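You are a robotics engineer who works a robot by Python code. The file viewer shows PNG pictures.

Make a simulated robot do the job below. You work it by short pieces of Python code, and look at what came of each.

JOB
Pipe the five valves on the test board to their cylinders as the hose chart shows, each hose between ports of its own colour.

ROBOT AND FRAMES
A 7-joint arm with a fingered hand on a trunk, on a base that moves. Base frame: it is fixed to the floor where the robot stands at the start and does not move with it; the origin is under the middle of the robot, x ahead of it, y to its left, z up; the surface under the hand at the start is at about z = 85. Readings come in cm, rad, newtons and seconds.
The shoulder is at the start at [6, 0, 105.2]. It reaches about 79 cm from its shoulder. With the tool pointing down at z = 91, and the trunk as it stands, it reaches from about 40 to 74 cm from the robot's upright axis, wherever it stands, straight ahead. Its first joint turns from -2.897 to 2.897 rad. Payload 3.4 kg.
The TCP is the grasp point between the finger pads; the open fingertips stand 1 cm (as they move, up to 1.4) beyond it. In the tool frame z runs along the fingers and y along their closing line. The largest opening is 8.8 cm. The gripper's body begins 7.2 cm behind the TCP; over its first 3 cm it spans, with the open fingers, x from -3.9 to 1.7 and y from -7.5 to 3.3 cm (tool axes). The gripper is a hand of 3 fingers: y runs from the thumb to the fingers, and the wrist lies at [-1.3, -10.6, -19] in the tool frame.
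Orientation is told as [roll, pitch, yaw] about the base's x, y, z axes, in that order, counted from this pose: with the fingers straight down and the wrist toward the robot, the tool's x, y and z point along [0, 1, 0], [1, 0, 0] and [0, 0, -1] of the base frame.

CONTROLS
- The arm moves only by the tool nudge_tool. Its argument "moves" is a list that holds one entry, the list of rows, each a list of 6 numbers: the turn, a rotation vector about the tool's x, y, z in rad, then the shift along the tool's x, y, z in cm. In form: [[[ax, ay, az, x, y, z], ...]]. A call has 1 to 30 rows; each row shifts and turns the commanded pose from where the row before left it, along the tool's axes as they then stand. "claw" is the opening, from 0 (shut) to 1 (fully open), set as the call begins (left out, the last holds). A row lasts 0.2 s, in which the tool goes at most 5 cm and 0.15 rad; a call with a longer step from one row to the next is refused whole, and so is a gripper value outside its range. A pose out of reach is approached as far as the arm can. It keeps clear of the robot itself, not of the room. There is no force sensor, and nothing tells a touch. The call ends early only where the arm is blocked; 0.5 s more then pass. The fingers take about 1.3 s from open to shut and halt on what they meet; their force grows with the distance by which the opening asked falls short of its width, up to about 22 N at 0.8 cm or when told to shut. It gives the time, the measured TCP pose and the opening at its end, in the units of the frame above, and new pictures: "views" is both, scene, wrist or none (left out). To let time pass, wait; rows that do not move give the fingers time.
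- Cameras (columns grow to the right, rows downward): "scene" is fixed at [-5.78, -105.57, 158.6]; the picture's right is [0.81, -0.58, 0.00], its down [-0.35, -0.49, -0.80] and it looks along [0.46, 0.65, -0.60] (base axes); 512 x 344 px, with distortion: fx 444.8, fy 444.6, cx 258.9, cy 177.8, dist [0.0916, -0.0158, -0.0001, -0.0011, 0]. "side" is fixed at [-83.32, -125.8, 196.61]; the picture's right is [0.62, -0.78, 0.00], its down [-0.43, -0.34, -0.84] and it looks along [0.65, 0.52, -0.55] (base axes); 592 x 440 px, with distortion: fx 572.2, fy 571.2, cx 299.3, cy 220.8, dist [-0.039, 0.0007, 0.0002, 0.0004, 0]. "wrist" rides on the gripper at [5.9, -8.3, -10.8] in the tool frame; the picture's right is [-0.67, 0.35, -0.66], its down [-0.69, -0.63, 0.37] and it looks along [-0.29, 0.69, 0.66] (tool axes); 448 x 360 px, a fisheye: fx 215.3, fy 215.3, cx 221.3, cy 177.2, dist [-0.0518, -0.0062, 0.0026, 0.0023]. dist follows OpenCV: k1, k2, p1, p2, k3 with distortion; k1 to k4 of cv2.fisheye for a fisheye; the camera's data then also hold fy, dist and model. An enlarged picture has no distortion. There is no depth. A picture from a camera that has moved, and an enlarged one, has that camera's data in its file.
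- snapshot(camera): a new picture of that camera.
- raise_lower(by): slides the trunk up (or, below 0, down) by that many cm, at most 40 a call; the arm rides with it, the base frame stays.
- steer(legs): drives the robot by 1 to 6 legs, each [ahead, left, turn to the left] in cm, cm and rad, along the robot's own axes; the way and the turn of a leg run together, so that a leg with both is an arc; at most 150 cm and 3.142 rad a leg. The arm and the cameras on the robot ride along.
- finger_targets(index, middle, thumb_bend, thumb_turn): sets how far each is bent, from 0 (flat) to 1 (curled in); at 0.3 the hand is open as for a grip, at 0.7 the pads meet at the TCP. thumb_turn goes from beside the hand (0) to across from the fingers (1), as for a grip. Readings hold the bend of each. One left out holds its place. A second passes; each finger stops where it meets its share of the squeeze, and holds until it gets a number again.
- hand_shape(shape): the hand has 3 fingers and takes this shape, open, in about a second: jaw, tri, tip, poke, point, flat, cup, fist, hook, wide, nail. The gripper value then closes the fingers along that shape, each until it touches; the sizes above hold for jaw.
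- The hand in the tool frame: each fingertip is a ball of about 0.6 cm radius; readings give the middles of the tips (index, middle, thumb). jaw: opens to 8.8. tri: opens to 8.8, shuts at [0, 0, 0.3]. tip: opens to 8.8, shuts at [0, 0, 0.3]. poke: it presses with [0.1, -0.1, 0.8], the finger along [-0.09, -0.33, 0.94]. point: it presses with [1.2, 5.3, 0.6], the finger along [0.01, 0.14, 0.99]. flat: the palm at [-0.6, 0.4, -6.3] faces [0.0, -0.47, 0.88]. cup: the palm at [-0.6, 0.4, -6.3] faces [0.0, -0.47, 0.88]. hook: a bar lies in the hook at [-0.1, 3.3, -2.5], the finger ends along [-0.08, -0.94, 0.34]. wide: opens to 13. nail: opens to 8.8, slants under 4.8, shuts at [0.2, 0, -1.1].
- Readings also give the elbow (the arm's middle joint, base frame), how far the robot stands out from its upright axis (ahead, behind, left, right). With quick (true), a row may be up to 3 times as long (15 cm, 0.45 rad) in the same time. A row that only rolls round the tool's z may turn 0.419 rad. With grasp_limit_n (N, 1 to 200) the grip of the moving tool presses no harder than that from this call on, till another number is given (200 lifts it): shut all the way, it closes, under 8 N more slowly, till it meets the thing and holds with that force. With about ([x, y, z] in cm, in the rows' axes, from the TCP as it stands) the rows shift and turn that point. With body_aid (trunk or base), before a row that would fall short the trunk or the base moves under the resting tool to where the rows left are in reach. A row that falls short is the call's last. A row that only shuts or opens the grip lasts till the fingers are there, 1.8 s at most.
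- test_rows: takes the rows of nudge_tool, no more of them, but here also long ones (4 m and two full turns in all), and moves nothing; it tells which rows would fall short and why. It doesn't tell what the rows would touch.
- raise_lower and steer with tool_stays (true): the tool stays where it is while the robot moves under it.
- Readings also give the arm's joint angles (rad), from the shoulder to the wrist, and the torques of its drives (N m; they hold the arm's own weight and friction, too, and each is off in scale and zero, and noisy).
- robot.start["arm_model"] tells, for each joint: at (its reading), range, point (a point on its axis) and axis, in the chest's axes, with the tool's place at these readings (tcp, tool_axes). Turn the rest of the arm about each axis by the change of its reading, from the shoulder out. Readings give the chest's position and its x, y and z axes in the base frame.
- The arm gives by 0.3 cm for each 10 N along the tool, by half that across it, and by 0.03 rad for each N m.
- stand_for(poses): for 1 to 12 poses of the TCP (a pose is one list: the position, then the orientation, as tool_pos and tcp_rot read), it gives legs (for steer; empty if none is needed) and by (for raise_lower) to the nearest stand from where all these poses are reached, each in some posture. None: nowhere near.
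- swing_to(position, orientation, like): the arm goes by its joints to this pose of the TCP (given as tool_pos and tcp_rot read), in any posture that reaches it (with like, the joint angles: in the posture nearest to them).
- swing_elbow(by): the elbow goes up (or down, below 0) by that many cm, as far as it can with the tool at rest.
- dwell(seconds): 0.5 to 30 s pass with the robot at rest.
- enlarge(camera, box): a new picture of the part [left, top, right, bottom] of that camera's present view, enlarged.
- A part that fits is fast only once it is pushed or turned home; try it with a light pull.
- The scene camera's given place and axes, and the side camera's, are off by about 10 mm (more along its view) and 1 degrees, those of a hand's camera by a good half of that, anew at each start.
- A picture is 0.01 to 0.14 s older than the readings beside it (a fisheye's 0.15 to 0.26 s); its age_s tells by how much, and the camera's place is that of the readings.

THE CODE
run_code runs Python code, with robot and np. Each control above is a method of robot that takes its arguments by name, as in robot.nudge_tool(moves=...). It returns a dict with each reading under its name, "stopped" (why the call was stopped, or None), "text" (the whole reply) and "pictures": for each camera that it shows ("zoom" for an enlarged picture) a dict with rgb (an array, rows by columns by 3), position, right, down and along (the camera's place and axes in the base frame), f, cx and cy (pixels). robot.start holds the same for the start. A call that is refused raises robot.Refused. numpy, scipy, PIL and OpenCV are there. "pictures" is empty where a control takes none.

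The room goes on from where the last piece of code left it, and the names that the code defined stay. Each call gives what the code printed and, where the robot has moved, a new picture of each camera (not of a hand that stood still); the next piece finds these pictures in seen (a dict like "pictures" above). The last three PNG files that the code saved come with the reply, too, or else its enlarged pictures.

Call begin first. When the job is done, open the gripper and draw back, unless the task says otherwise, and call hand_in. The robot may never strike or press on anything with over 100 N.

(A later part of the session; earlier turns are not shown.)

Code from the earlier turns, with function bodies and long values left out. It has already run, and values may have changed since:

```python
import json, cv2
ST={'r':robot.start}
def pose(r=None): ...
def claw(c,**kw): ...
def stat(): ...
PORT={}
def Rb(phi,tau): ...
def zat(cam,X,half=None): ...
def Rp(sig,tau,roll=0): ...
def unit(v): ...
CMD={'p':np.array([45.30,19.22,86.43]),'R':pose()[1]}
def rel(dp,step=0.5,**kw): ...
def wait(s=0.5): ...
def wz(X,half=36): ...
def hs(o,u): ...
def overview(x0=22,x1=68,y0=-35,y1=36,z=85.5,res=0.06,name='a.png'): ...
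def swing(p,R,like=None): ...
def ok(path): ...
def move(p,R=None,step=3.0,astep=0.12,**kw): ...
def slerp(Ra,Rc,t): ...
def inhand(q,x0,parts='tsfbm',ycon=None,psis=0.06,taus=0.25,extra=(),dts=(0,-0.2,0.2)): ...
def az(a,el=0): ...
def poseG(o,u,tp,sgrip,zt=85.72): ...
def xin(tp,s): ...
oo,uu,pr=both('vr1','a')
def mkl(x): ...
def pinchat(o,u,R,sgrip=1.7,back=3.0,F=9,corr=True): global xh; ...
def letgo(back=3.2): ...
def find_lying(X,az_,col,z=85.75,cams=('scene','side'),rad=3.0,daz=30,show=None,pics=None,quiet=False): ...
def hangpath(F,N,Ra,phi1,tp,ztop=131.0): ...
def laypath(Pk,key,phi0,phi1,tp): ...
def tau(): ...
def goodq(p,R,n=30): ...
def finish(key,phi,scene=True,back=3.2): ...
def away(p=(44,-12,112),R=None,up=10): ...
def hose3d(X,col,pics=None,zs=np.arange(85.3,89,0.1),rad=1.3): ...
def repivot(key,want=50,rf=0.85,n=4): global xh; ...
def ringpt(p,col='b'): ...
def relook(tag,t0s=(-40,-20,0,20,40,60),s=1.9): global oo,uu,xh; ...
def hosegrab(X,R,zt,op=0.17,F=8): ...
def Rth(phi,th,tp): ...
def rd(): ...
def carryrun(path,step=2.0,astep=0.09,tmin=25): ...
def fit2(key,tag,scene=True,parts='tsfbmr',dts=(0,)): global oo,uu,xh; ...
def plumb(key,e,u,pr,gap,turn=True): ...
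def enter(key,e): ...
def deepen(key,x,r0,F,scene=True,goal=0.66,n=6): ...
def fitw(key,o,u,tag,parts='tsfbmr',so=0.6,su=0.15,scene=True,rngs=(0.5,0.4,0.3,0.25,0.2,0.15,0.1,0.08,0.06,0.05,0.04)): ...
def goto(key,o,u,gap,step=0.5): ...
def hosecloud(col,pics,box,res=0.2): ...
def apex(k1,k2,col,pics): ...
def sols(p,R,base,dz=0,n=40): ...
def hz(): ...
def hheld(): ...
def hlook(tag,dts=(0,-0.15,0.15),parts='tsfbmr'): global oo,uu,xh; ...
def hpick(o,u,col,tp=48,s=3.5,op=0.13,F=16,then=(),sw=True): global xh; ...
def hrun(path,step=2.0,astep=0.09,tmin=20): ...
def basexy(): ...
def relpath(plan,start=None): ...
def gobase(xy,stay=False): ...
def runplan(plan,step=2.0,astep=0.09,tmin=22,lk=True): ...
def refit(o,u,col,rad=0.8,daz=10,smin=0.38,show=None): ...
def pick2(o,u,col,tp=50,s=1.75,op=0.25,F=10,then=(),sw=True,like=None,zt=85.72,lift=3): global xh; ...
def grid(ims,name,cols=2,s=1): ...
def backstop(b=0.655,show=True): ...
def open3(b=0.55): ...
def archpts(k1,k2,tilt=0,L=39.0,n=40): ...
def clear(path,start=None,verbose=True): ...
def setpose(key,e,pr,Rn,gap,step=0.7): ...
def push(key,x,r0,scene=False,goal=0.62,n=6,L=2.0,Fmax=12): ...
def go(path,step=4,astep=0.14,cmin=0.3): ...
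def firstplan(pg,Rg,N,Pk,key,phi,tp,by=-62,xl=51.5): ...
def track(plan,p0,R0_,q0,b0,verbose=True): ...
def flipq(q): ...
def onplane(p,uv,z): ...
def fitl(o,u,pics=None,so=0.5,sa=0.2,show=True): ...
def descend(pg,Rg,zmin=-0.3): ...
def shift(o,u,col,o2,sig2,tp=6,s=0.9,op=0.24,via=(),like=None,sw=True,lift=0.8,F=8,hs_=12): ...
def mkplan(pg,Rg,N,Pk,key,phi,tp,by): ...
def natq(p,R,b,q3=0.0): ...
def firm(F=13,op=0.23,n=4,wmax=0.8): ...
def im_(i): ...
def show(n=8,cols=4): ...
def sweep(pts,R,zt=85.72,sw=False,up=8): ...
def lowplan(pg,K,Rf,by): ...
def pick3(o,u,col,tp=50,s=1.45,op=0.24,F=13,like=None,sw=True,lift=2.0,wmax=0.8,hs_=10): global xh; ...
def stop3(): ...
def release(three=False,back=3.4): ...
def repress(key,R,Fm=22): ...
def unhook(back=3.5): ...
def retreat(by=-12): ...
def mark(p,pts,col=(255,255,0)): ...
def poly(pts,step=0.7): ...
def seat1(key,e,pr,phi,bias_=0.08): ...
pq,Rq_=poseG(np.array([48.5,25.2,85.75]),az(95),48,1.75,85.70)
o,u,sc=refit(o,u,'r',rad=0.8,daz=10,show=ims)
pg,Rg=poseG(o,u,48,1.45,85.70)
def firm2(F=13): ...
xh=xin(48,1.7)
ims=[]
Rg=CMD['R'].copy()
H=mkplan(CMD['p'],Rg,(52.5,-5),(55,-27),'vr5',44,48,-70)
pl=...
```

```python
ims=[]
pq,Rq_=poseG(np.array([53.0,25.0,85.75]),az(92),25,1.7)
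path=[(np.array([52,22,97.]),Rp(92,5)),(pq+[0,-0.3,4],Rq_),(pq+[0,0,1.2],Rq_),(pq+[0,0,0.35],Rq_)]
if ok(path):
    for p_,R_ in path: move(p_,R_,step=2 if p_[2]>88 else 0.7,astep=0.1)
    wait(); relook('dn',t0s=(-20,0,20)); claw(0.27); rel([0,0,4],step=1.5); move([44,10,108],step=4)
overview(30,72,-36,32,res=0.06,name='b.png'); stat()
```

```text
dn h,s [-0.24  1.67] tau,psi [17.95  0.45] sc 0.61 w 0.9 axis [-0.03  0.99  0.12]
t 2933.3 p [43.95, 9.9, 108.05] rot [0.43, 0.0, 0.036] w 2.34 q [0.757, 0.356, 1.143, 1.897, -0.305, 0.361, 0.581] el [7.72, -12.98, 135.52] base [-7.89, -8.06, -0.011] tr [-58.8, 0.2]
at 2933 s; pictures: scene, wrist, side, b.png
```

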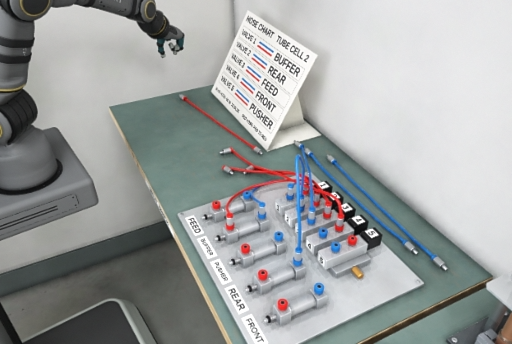

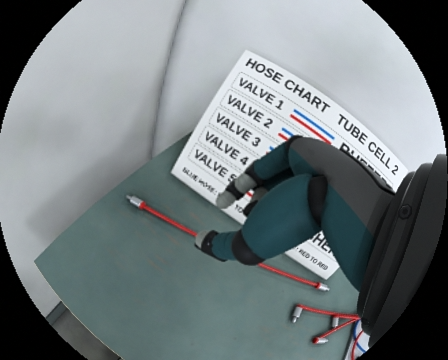

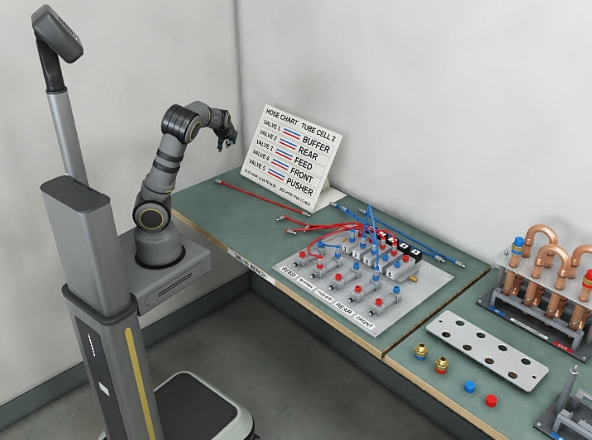

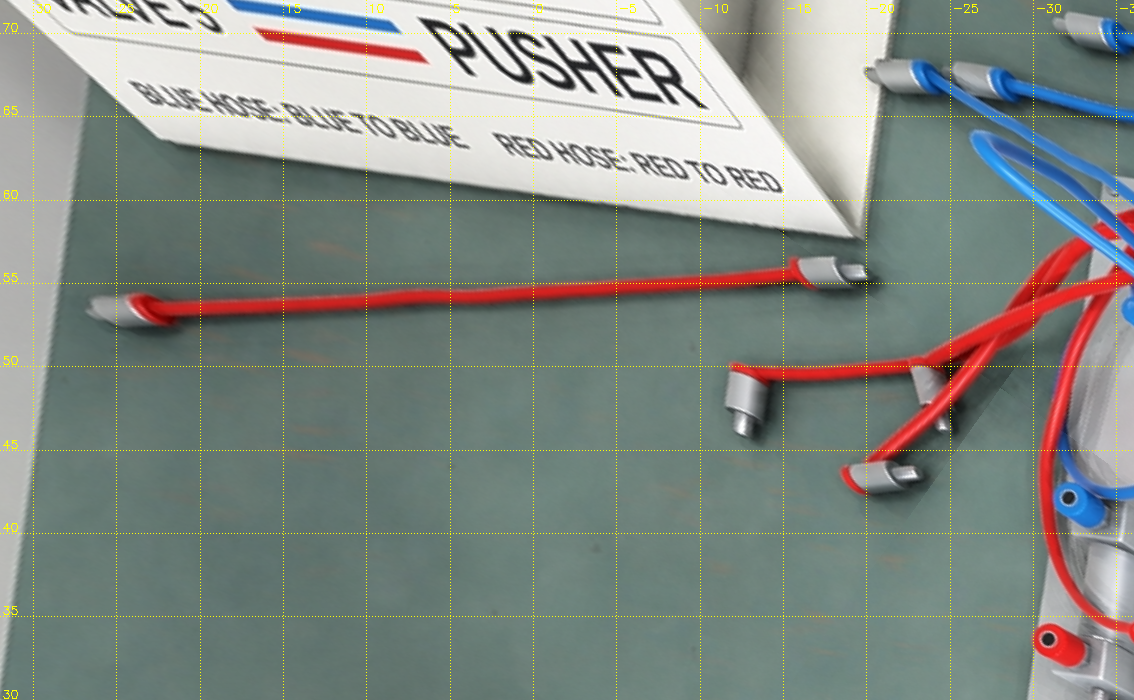

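```python
ims=[]
gobase((-8,-12))
Rs=Rb(0,68); pa=np.array([48,-6,104.]); q_=[a for a in natq(pa,Rs,basexy()) if a[5]>0]; print(q_)
swing(pa,Rs,like=q_[0])
sweep([(56.8,-8),(52.6,-8)],Rs)
X=np.array([52,-17.5,85.75]); rel([-3,0,4],step=3)
overview(30,72,-36,32,res=0.06,name='b.png'); stat()
```

```text
base [-7.7, -11.91, -0.013] None
[array([ 0.09,  0.48,  0.  ,  1.56,  0.85,  0.99, -2.25])]
  sweep at -0.08 [85.65 85.8 ]
t 2949.8 p [49.45, -8.13, 97.92] rot [-0.384, 0.005, 1.569] w 0.04 q [0.194, 0.648, 0.08, 1.511, 0.85, 0.922, -2.36] el [16.17, -15.42, 130.26] base [-7.69, -11.91, -0.013] tr [-58.9, 0.1]
at 2950 s; pictures: scene, wrist, side, b.png
```

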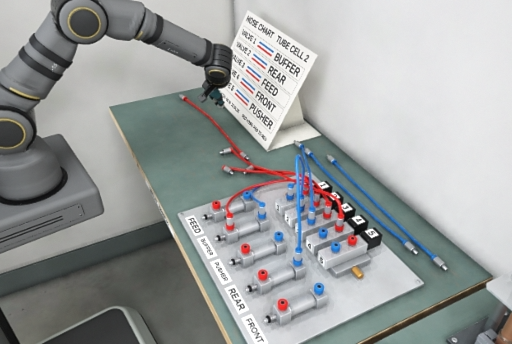

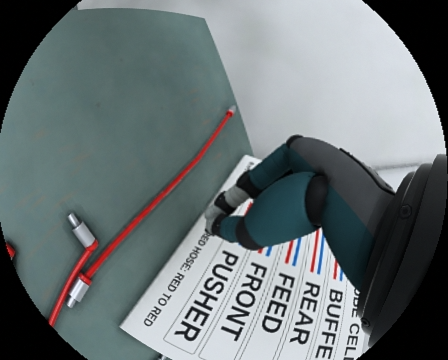

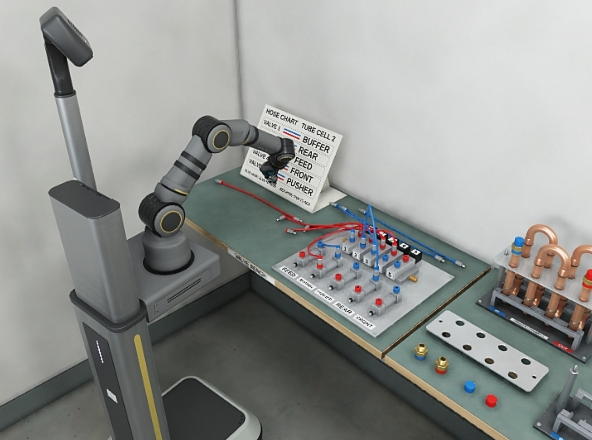

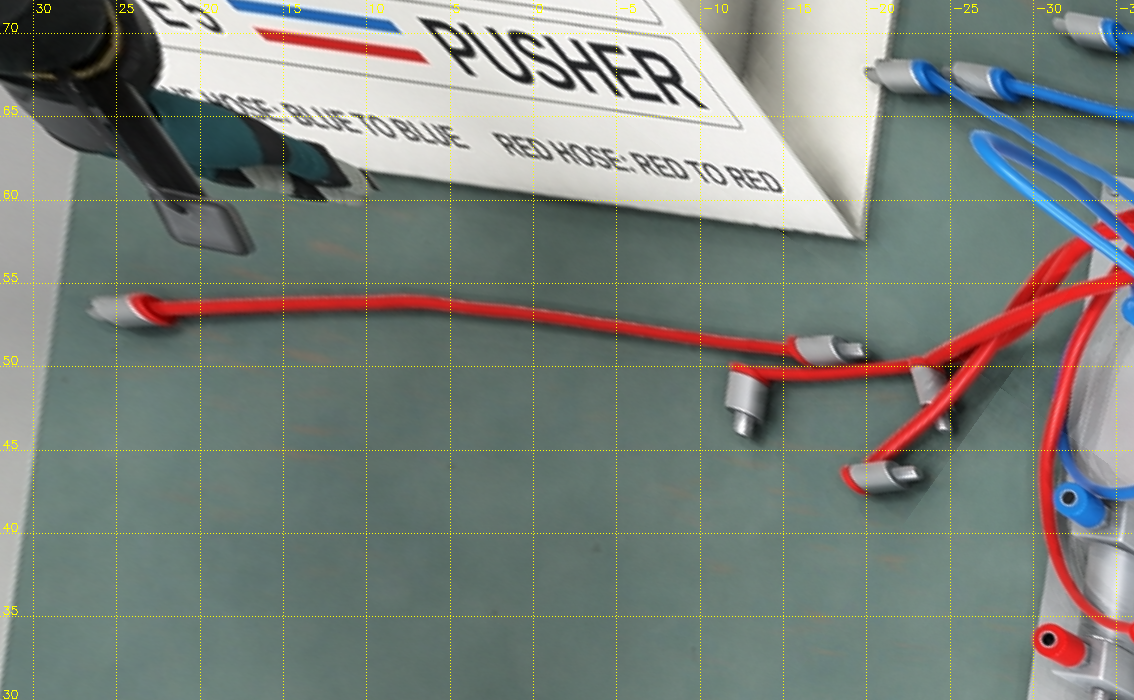

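```python
ims=[]
sweep([(50.0,-5.5),(52.7,-5.5)],Rs); rel([-3,0,4],step=3); wait()
X=np.array([53.2,-17.5,85.75])
o,u=find_lying(X,-88,'r',rad=1.6,daz=15,pics=[zat('scene',X),zat('side',X)],show=ims)
show()
```

```text
sweep at 0.16 [85.81 85.95]
plug [ 52.92 -19.13  85.75] az -91.4 scores 5.1 0.41
at 2959 s; pictures: scene, wrist, side, a.png
```

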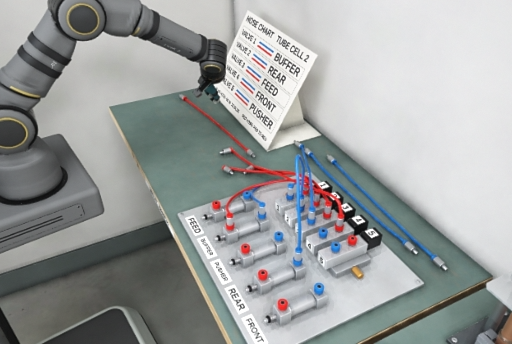

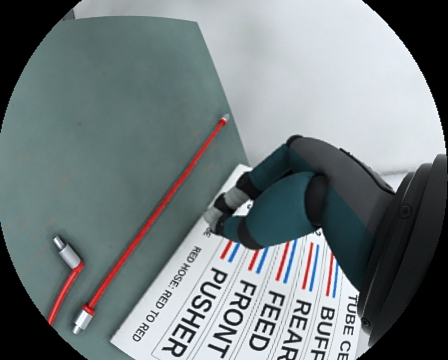

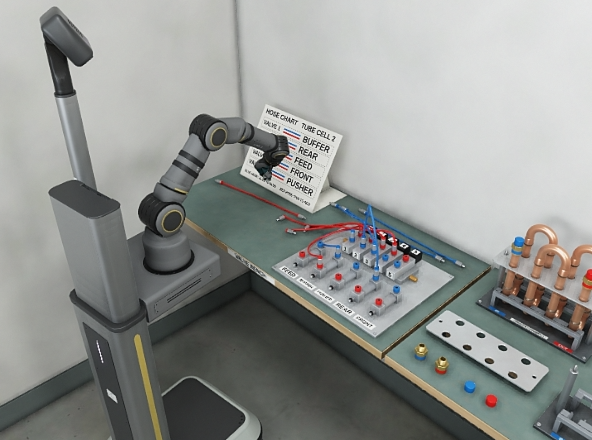

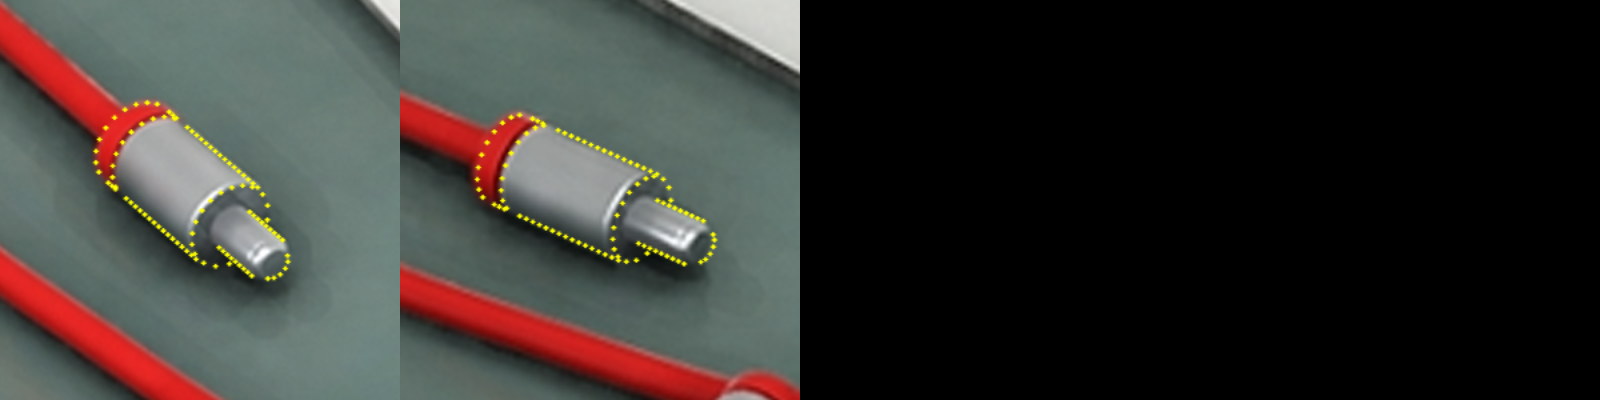

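```python
ims=[]
tp=162; pg,Rg=poseG(o,u,tp,1.0); pd,Rd=poseG(np.array([37,-14.5,85.75]),az(-66),tp,1.0)
move([42,-10,108],step=4); gobase((-13,-22))
pa=np.array([42,-18,106.]); q_=[a for a in natq(pa,Rg,basexy(),0.0) if a[5]>0][0]
w,m,_=track([(pg+[0,0,8],Rg),(pg,Rg),(pg+[0,2,6],Rg),(pd+[0,0,4],Rd),(pd,Rd)],pa,Rg,q_,basexy())
if w<0.01:
    swing(pa,Rg,like=q_)
    res=shift(o,u,'r',(37,-14.5),-66,tp=tp,s=1.0,op=0.22,sw=False,via=[(52.5,-18.5,-92,4),(45,-17,-100,4),(39,-15,-90,2)]); print(res)
stat(); show()
```

```text
base [-13.2, -22.27, -0.006] None
0 e 0.000 [-0.2   0.88 -0.01  1.23 -0.75  0.54  0.65]
1 e 0.000 [-0.25  1.06 -0.11  1.19 -0.81  0.42  0.81]
2 e 0.000 [-0.25  0.94 -0.04  1.2  -0.77  0.54  0.72]
3 e 0.000 [-1.08  0.68 -0.89  2.14 -0.92 -0.27  0.95]
4 e 0.000 [-1.1   0.88 -0.89  2.11 -0.75 -0.39  0.91]
  refit [ 52.7  -19.01] az -91.9 sc 0.60
  touch [(-0.02, 1.4), (-0.1, 3.1)] tips [85.81 85.95]
  w 0.96
  refit [ 36.98 -14.89] az -81.4 sc 0.19
(array([ 37.  , -14.5 ,  85.75]), array([ 0.41, -0.91,  0.  ]))
t 2991.7 p [36.52, -13.43, 94.16] rot [-0.317, -0.001, 0.418] w 2.42 q [-1.325, 0.768, -1.208, 2.145, -1.342, -0.415, 1.45] el [0.77, -4.45, 129.31] base [-13.2, -22.26, -0.006] tr [-58.9, 0.1]
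at 2992 s; pictures: scene, wrist, side, a.png
```

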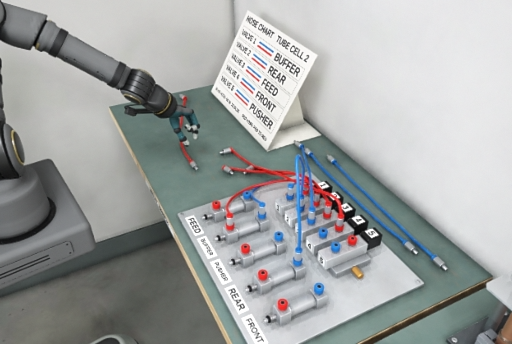

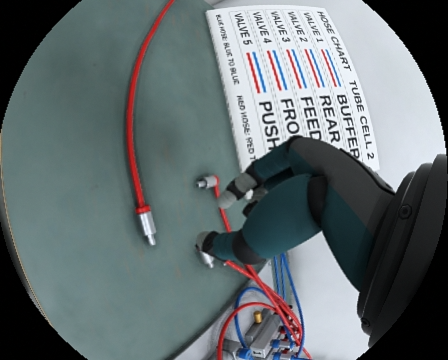

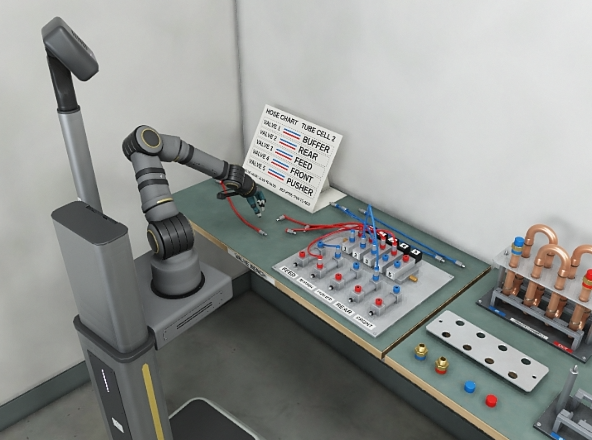

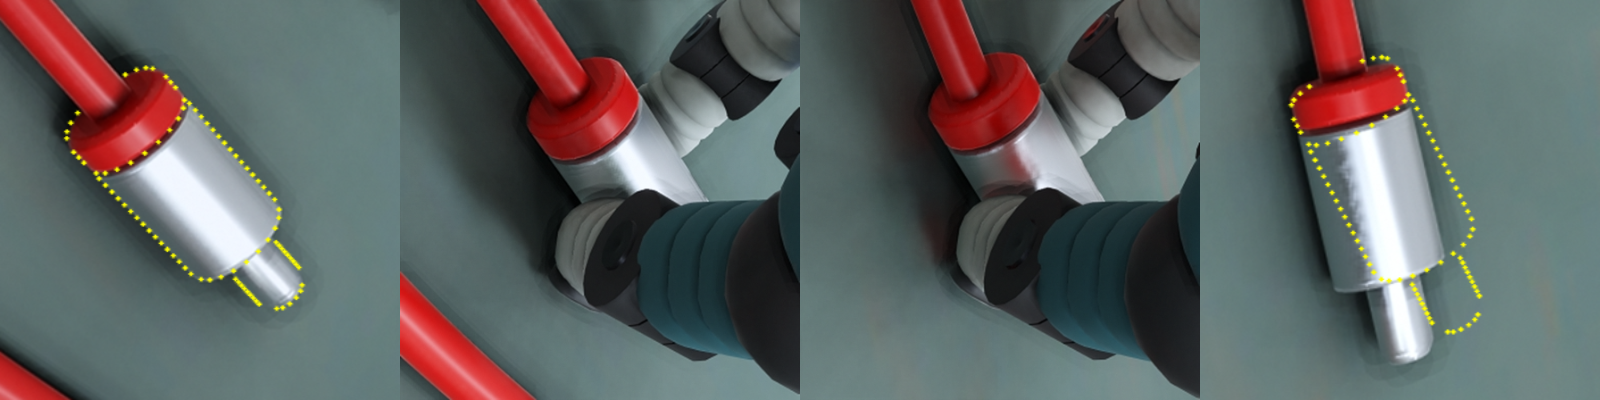

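```python
ims=[]
def pick3(o,u,col,tp=50,s=1.45,op=0.24,F=13,like=None,sw=True,lift=2.0,hs_=10):
    global xh
    xh=None; pg,Rg=poseG(o,u,tp,s,85.70); claw(op)
    if sw: swing(pg+[0,0,hs_],Rg,like=like)
    move(pg+[0,0,9],Rg); wait(); o,u,sc=refit(o,u,col,rad=1.0,daz=14,show=ims)
    if sc<0.38: o,u,sc=fitl(o,u)
    if sc<0.36: print('no clear view'); return False
    pg,Rg=poseG(o,u,tp,s,85.70)
    if not ok([(pg+[0,0,5],Rg),(pg,Rg),(pg+[0,0,3],Rg)]): return False
    descend(pg,Rg); rel([0,0,0.04]); firm2(F); xh=xin(tp,s+0.25)
    rel([0,0,lift-0.4],step=0.8); wait(); return hlook('lift')>0.33
X=np.array([36.3,-14,85.75])
o,u=find_lying(X,-97,'r',rad=1.2,daz=14,pics=[wz(X)],show=ims)
move([38,-12,110],step=4); gobase((-4,-10))
tp=50; pg,Rg=poseG(o,u,tp,1.45,85.70)
pa=np.array([36,-15,104.]); Ra=Rp(-98,25); qs=[a for a in natq(pa,Ra,basexy(),0.3) if a[5]>0 and a[6]<0]
w,m,_=track([(pg+[0,0,9],Rg),(pg,Rg)],pa,Ra,qs[0],basexy())
swing(pa,Ra,like=qs[0])
okp=pick3(o,u,'r',tp=tp,sw=False,lift=2)
Rf=Rb(44,46)
if okp:
    stop3(); Rg=CMD['R'].copy()
    plan=[(np.array([39,-13.5,91.]),slerp(Rg,Rf,0.3)),(None,(-3,-30)),(np.array([44,-13,95]),slerp(Rg,Rf,0.65)),(None,(-4,-40)),(np.array([50,-15,98]),Rf)]
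    if ok(relpath(plan)): print(runplan(plan,tmin=34))
stat(); show()
```

```text
plug [ 36.38 -14.89  85.75] az -96.2 scores 6.0 0.61
base [-4.22, -9.87, -0.01] None
0 e 0.000 [-0.09  0.93  0.21  1.39 -0.52  1.84 -2.29]
1 e 0.000 [-0.11  1.18  0.19  1.27 -0.53  1.72 -2.24]
  refit [ 36.45 -14.89] az -96.6 sc 0.53
  touch [(-0.02, 1.3), (-0.1, 3.2)] tips [85.83 85.85]
  light 0.79 firm 0.77 [[-0.01, 1.15, 0.43], [0.01, -1.14, 0.3]]
lift h,s [-0.18  1.94] tau,psi [60.  9.] sc 0.30 w 0.77 axis [-0.27 -0.95 -0.17]
t 3013.8 p [36.67, -13.34, 87.75] rot [0.876, -0.001, 3.022] w 0.77 q [-0.106, 1.136, 0.185, 1.283, -0.524, 1.749, -2.25] el [26.71, -6.68, 119.24] base [-4.23, -9.88, -0.01] tr [-59.0, 0.0]
at 3014 s; pictures: scene, wrist, side, a.png
```

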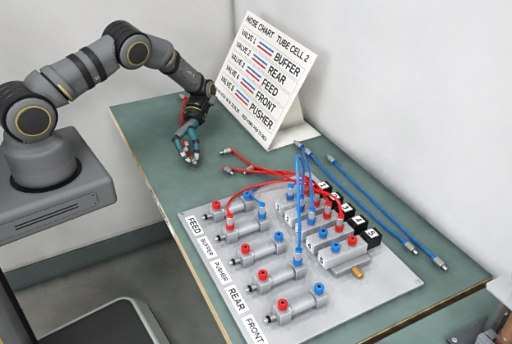

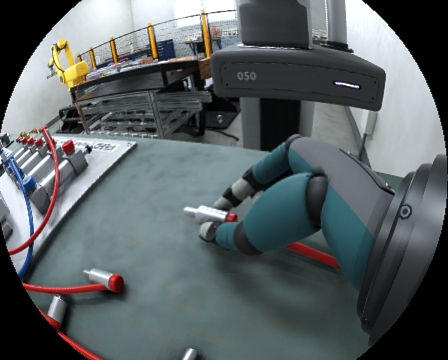

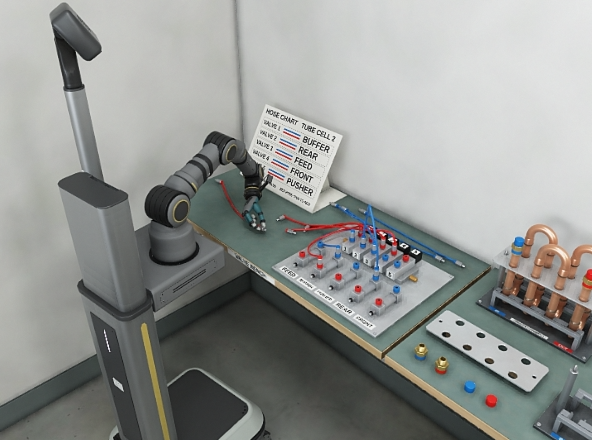

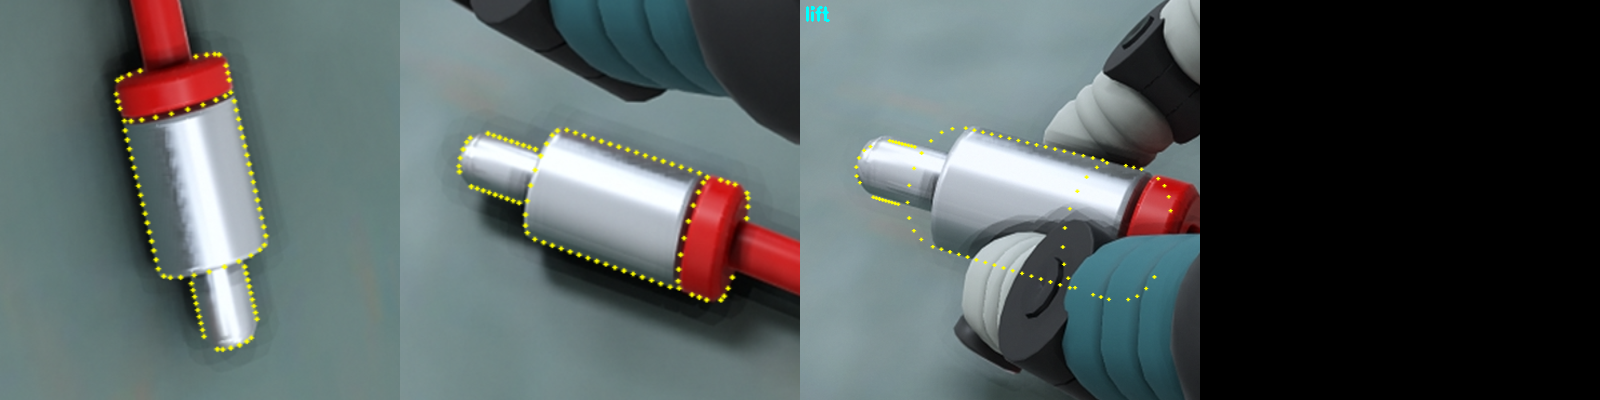

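```python
ims=[]
relook('re',t0s=(45,52),s=1.3)
stop3(); Rg=CMD['R'].copy()
plan=[(np.array([39,-13.5,91.]),slerp(Rg,Rf,0.3)),(None,(-3,-30)),(np.array([44,-13,95]),slerp(Rg,Rf,0.65)),(None,(-4,-40)),(np.array([50,-15,98]),Rf)]
if ok(relpath(plan)): print(runplan(plan,tmin=34))
stat(); show()
```

```text
re h,s [-0.33  1.58] tau,psi [48.51  0.82] sc 0.42 w 0.77 axis [-0.13 -0.99  0.03]
  backstop [0.64, 0.64, 0.66, 1.0] [[-0.01, 1.15, 0.43], [-1.0, 1.16, 0.41], [0.16, -1.11, 0.27]]
   [0.65, 0.67, 0.67, 1.0] [[0.0, 1.03, 0.38], [-0.95, 0.81, 0.37], [0.07, -1.18, 0.31]]
stop h,s [-0.13  1.53] tau,psi [49.  4.] sc 0.44 w 0.64 axis [-0.18 -0.98  0.02]
w0 h,s [-0.14  1.59] tau,psi [49.  6.] sc 0.35 w 0.64 axis [-0.32 -0.83 -0.45]
base [-2.84, -30.15, -0.014] None
w1 h,s [-0.18  1.54] tau,psi [45.  3.] sc 0.31 w 0.64 axis [-0.29 -0.87 -0.39]
w2 h,s [-0.69  1.71] tau,psi [39.  7.] sc 0.26 w 0.64 axis [-0.36 -0.51 -0.78]
pivoted or lost at 2
False
t 3031.1 p [44.03, -13.23, 95.16] rot [-0.203, 0.135, 2.565] w 0.64 q [0.199, 0.803, 0.623, 1.438, 0.075, 1.22, -2.375] el [23.71, -32.56, 127.85] base [-2.84, -30.13, -0.014] tr [-58.9, 0.1]
at 3031 s; pictures: scene, wrist, side, a.png
```

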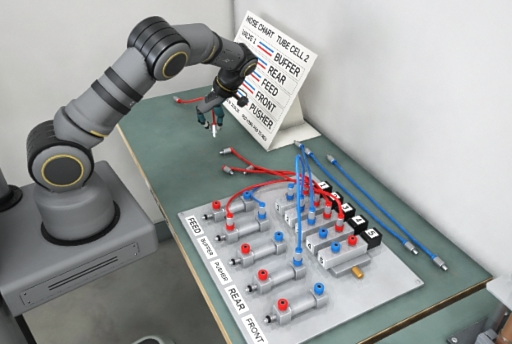

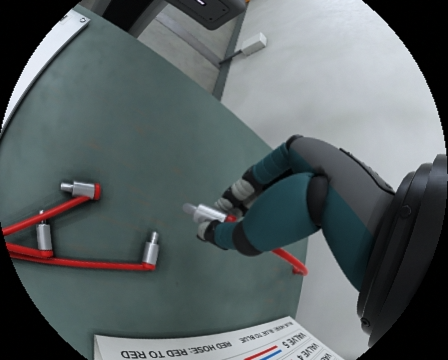

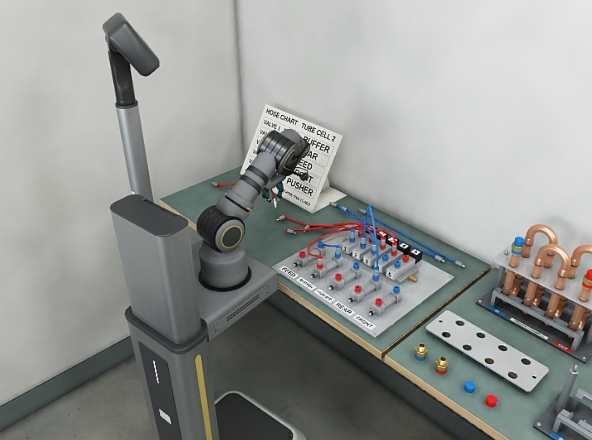

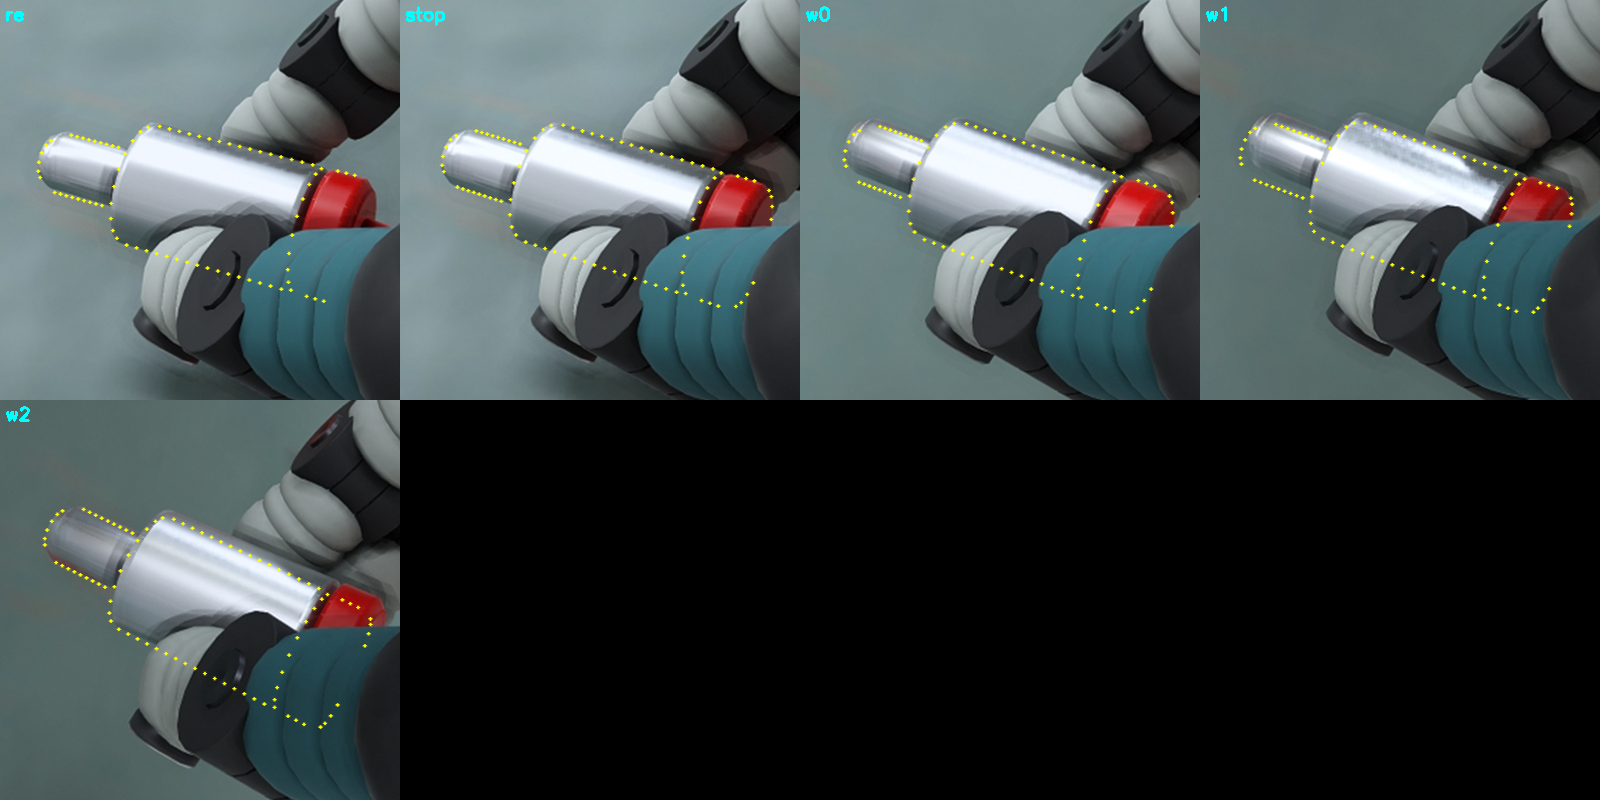

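```python
ims=[]
relook('re',t0s=(30,40),s=1.5)
pq,Rq_=poseG(np.array([39,-16.5,85.75]),az(-100),46,1.55,85.70)
plan=[(pq+[1,0,5],slerp(CMD['R'],Rq_,0.6)),(None,(-4,-14)),(pq+[0,0,2.2],Rq_),(pq+[0,0,1.0],Rq_)]
if ok(relpath(plan)):
    runplan(plan,lk=False); wait(); relook('dn',t0s=(35,45),s=1.5)
    o=pose()[0]+pose()[1]@oo; u=pose()[1]@uu; u=unit(np.r_[u[:2],0]); o[2]=85.75
    open3(0.55); rel([0,0,8],step=2); claw(0.24); wait(1)
    o,u,sc=refit(o,u,'r',rad=1.2,daz=16,show=ims)
stat(); show()
```

```text
re h,s [-0.21  1.6 ] tau,psi [43.25  6.62] sc 0.42 w 0.64 axis [-0.32 -0.48 -0.82]
base [-4.59, -13.72, -0.008] None
dn h,s [-0.15  1.59] tau,psi [46.46  7.77] sc 0.47 w 0.64 axis [-0.31 -0.95 -0.01]
  refit [ 39.25 -16.47] az -107.7 sc 0.48
t 3047.6 p [39.32, -14.77, 94.9] rot [0.802, 0.002, 2.966] w 2.07 q [-0.089, 1.052, 0.248, 1.133, -0.468, 1.944, -2.307] el [25.63, -11.07, 121.77] base [-4.59, -13.74, -0.008] tr [-58.9, 0.1]
at 3048 s; pictures: scene, wrist, side, a.png
```

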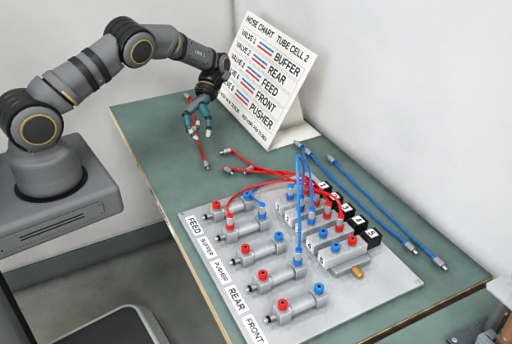

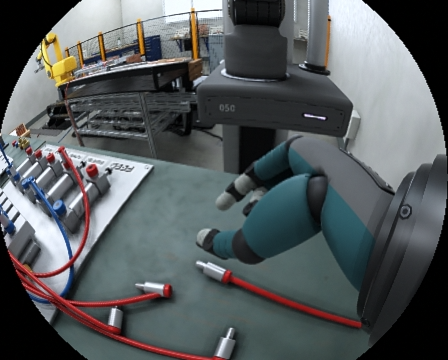

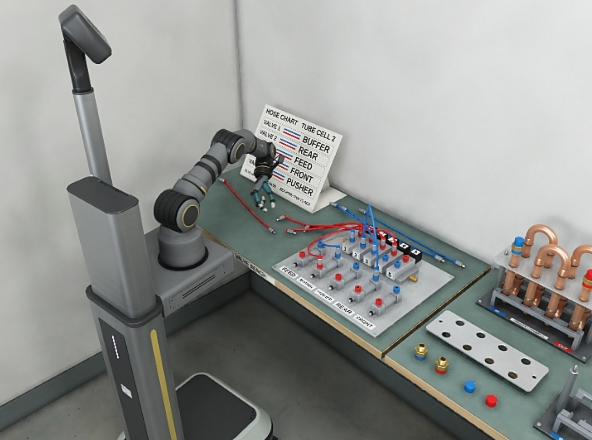

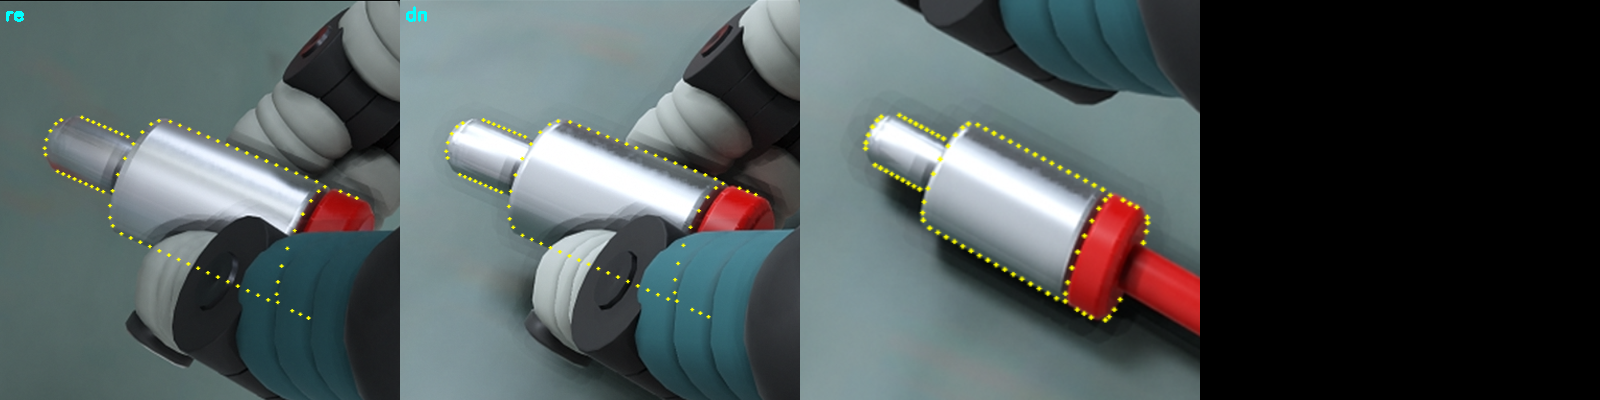

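```python
ims=[]
def glook(tag):
    global xh,oo,uu
    q=hz(); res=[inhand(q,xh,parts='tsfbmr',dts=(0,-0.2),psis=0.12)]
    if res[0][3]<0.42:
        t=tau()
        for s_ in (1.45,1.9):
            for t0 in (t,t-14): res.append(inhand(q,xin(t0,s_),parts='tsfbmr',dts=(0,),psis=0.12))
    xh,oo,uu,s,im=max(res,key=lambda a:a[3]); cv2.putText(im,tag,(5,20),0,0.6,(0,255,255),2); ims.append(im)
    print(tag,'h,s',np.array(hs(oo,uu)),'tau,psi',np.degrees(xh[3:]).round(0),'sc %.2f'%s,'w',ST['r']['width']); return s
def runplan(plan,step=2.0,astep=0.09,tmin=22,lk=True):
    for i,s in enumerate(plan):
        if s[0] is None:
            r=gobase(s[1],True)
            if r['stopped']: return False
        elif move(s[0],s[1],step=step,astep=astep)['bad']: return False
        if lk and s[0] is not None:
            wait(); sc=glook('w%d'%i)
            if tau()<tmin or sc<0.28: print('pivoted or lost at',i); return False
    return True
gobase((-3.5,-8))
okp=pick3(o,u,'r',tp=50,s=1.62,sw=False,lift=2)
if not okp: okp=glook('re')>0.35
if okp:
    stop3(); Rg=CMD['R'].copy()
    plan=[(np.array([40,-14,91.]),slerp(Rg,Rf,0.3)),(None,(-3,-30)),(np.array([44,-13,95]),slerp(Rg,Rf,0.65)),(None,(-4,-40)),(np.array([50,-15,98]),Rf)]
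    if ok(relpath(plan)): print(runplan(plan,tmin=34))
stat(); show()
```

```text
base [-3.19, -7.75, -0.01] None
  refit [ 39.28 -16.51] az -107.4 sc 0.50
  touch [(0.06, 0.5), (-0.02, 3.1)] tips [85.75 85.77]
  light 0.78 firm 0.97 [[0.03, 1.2, 0.26], [0.07, -1.0, 0.22]]
lift h,s [-0.16  1.81] tau,psi [49.  1.] sc 0.47 w 0.97 axis [-0.31 -0.95  0.02]
  backstop [0.64, 0.63, 0.66, 1.0] [[0.03, 1.2, 0.26], [-1.02, 1.25, 0.43], [0.07, -1.0, 0.22]]
   [0.66, 0.69, 0.66, 1.0] [[0.04, 1.0, 0.33], [-0.82, 0.71, 0.34], [0.21, -1.2, 0.32]]
stop h,s [-0.15  1.79] tau,psi [47.  2.] sc 0.40 w 0.69 axis [-0.32 -0.95  0.05]
w0 h,s [-0.18  1.87] tau,psi [48.  5.] sc 0.34 w 0.68
base [-2.8, -31.02, -0.008] None
w2 h,s [0.04 1.82] tau,psi [48.  9.] sc 0.42 w 0.68
base [-3.82, -39.21, -0.006] None
w4 h,s [0.1  1.81] tau,psi [46.  9.] sc 0.53 w 0.68
True
t 3086.6 p [49.97, -15.19, 97.95] rot [-0.769, -0.001, 2.338] w 0.68 q [0.429, 0.997, 0.927, 1.456, 0.295, 0.82, -2.66] el [23.57, -46.68, 123.84] base [-3.82, -39.2, -0.006] tr [-58.9, 0.1]
at 3087 s; pictures: scene, wrist, side, a.png
```

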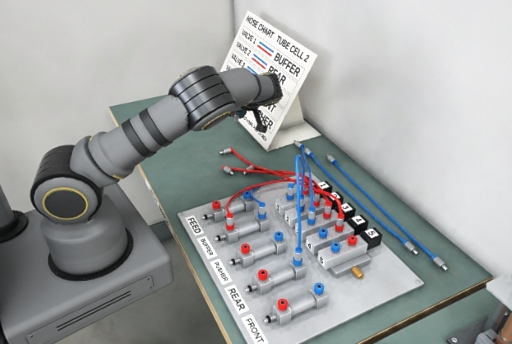

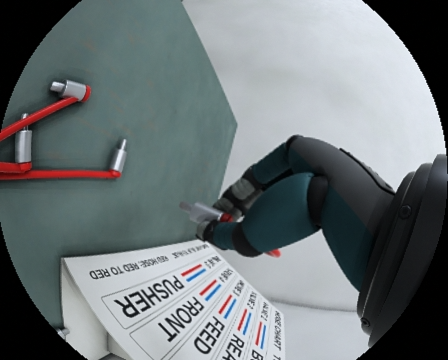

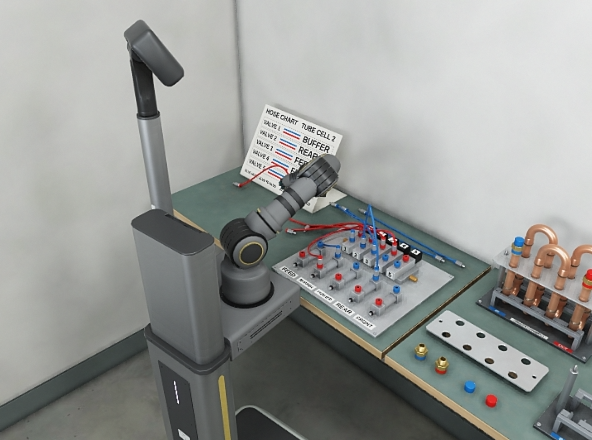

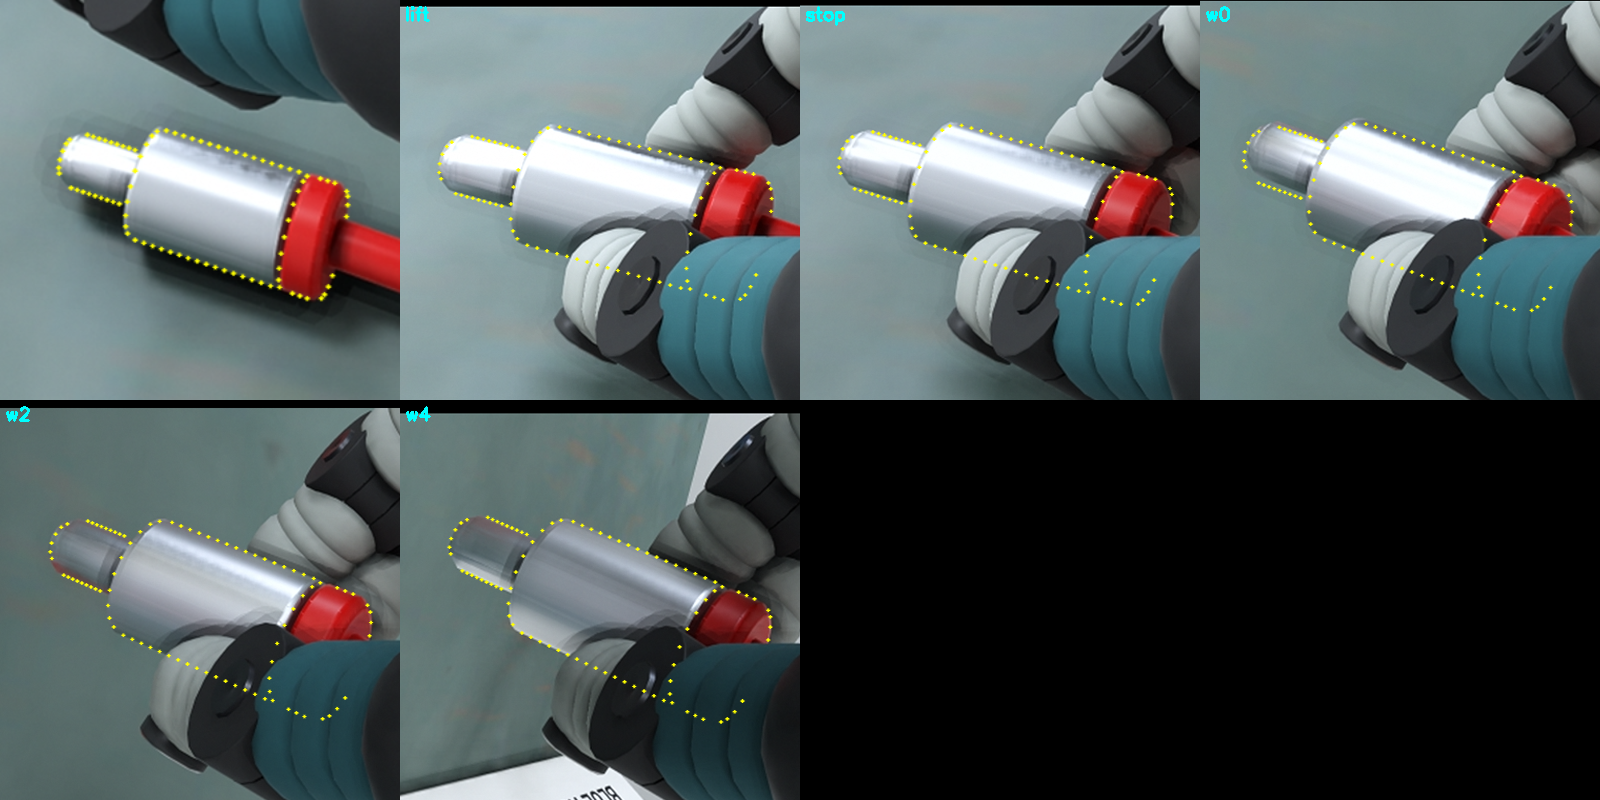

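```python
ims=[]
Rf=Rb(44,50); K=PORT['vr5']
plan=[(np.array([54.5,-23,98.5]),Rf),(None,(-3.5,-44)),(np.array([56,-31,99]),Rf),(np.array([56,-39,99.6]),Rf),(None,(-6,-57)),(np.array([55.5,-47,99.6]),Rf),(np.array([54.5,-55,99]),Rf),(None,(-8.8,-69)),(np.array([53.5,-62,98.5]),Rf),(K+[3,-2.0,6.5],Rf),(K+[0.3,-0.4,5.3],Rf)]
track(plan,*pose(),ST['r']['joint angles'],basexy()); clear(plan)
if ok(relpath(plan)):
    good=runplan(plan,step=1.2,tmin=30); print(good)
    if good: wait(); e,u,pr=fit2('vr5','over',scene=False)
stat(); show()
```

```text
0 e 0.000 [ 0.42  1.07  0.83  1.13  0.23  1.13 -2.62]
1 e 0.000 [ 0.33  1.08  0.84  1.13  0.23  1.05 -2.57]
2 e 0.000 [ 0.43  1.11  0.82  1.03  0.21  1.23 -2.64]
3 e 0.000 [ 0.54  1.13  0.8   0.93  0.2   1.39 -2.71]
4 e 0.000 [ 0.23  1.22  0.79  0.74  0.19  1.28 -2.54]
5 e 0.000 [ 0.39  1.2   0.79  0.79  0.19  1.38 -2.63]
6 e 0.000 [ 0.51  1.22  0.77  0.75  0.18  1.5  -2.73]
7 e 0.000 [ 0.21  1.31  0.77  0.53  0.17  1.43 -2.57]
8 e 0.000 [ 0.37  1.28  0.77  0.62  0.17  1.48 -2.66]
9 e 0.000 [ 0.55  1.16  0.79  0.91  0.19  1.4  -2.74]
10 e 0.000 [ 0.64  1.07  0.81  1.18  0.21  1.26 -2.78]
clear [(0, 8.0, 'cam', 'B3'), (2, 6.2, 'cam', 'B3'), (3, 4.8, 'tips', 'B3'), (5, 4.3, 'tips', 'B3'), (6, 3.1, 'idx', 'R1'), (8, 1.9, 'idx', 'R1'), (9, 2.8, 'idx', 'R1'), (10, 3.1, 'tips', 'R1')]
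w0 h,s [0.05 1.82] tau,psi [45.  9.] sc 0.47 w 0.68
base [-3.69, -44.47, -0.003] None
w2 h,s [0.1  1.81] tau,psi [44. 10.] sc 0.48 w 0.67
w3 h,s [0.09 1.81] tau,psi [43.  9.] sc 0.52 w 0.67
base [-5.88, -56.53, -0.004] None
w5 h,s [0.05 1.83] tau,psi [42.  9.] sc 0.48 w 0.67
w6 h,s [-0.18  1.89] tau,psi [39.  8.] sc 0.48 w 0.67
base [-9.54, -69.0, -0.006] None
w8 h,s [0.04 1.81] tau,psi [39.  9.] sc 0.51 w 0.67
w9 h,s [0.07 1.8 ] tau,psi [37. 10.] sc 0.48 w 0.67
w10 h,s [0.03 1.81] tau,psi [37. 10.] sc 0.49 w 0.67
True
  over h,s [-0.14  1.86] tau 36 sc 0.46 0.00 wrist tip [-0.21 -0.56  2.36] both [-0.21 -0.56  2.36] axis [-0.28 -0.06 -0.96] n 4
t 3116.2 p [48.04, -63.88, 97.24] rot [-0.702, 0.0, 2.34] w 0.67 q [0.646, 1.08, 0.826, 1.18, 0.201, 1.258, -2.772] el [17.56, -81.63, 121.85] base [-9.54, -68.98, -0.006] tr [-58.9, 0.1]
at 3116 s; pictures: scene, wrist, side, a.png
```

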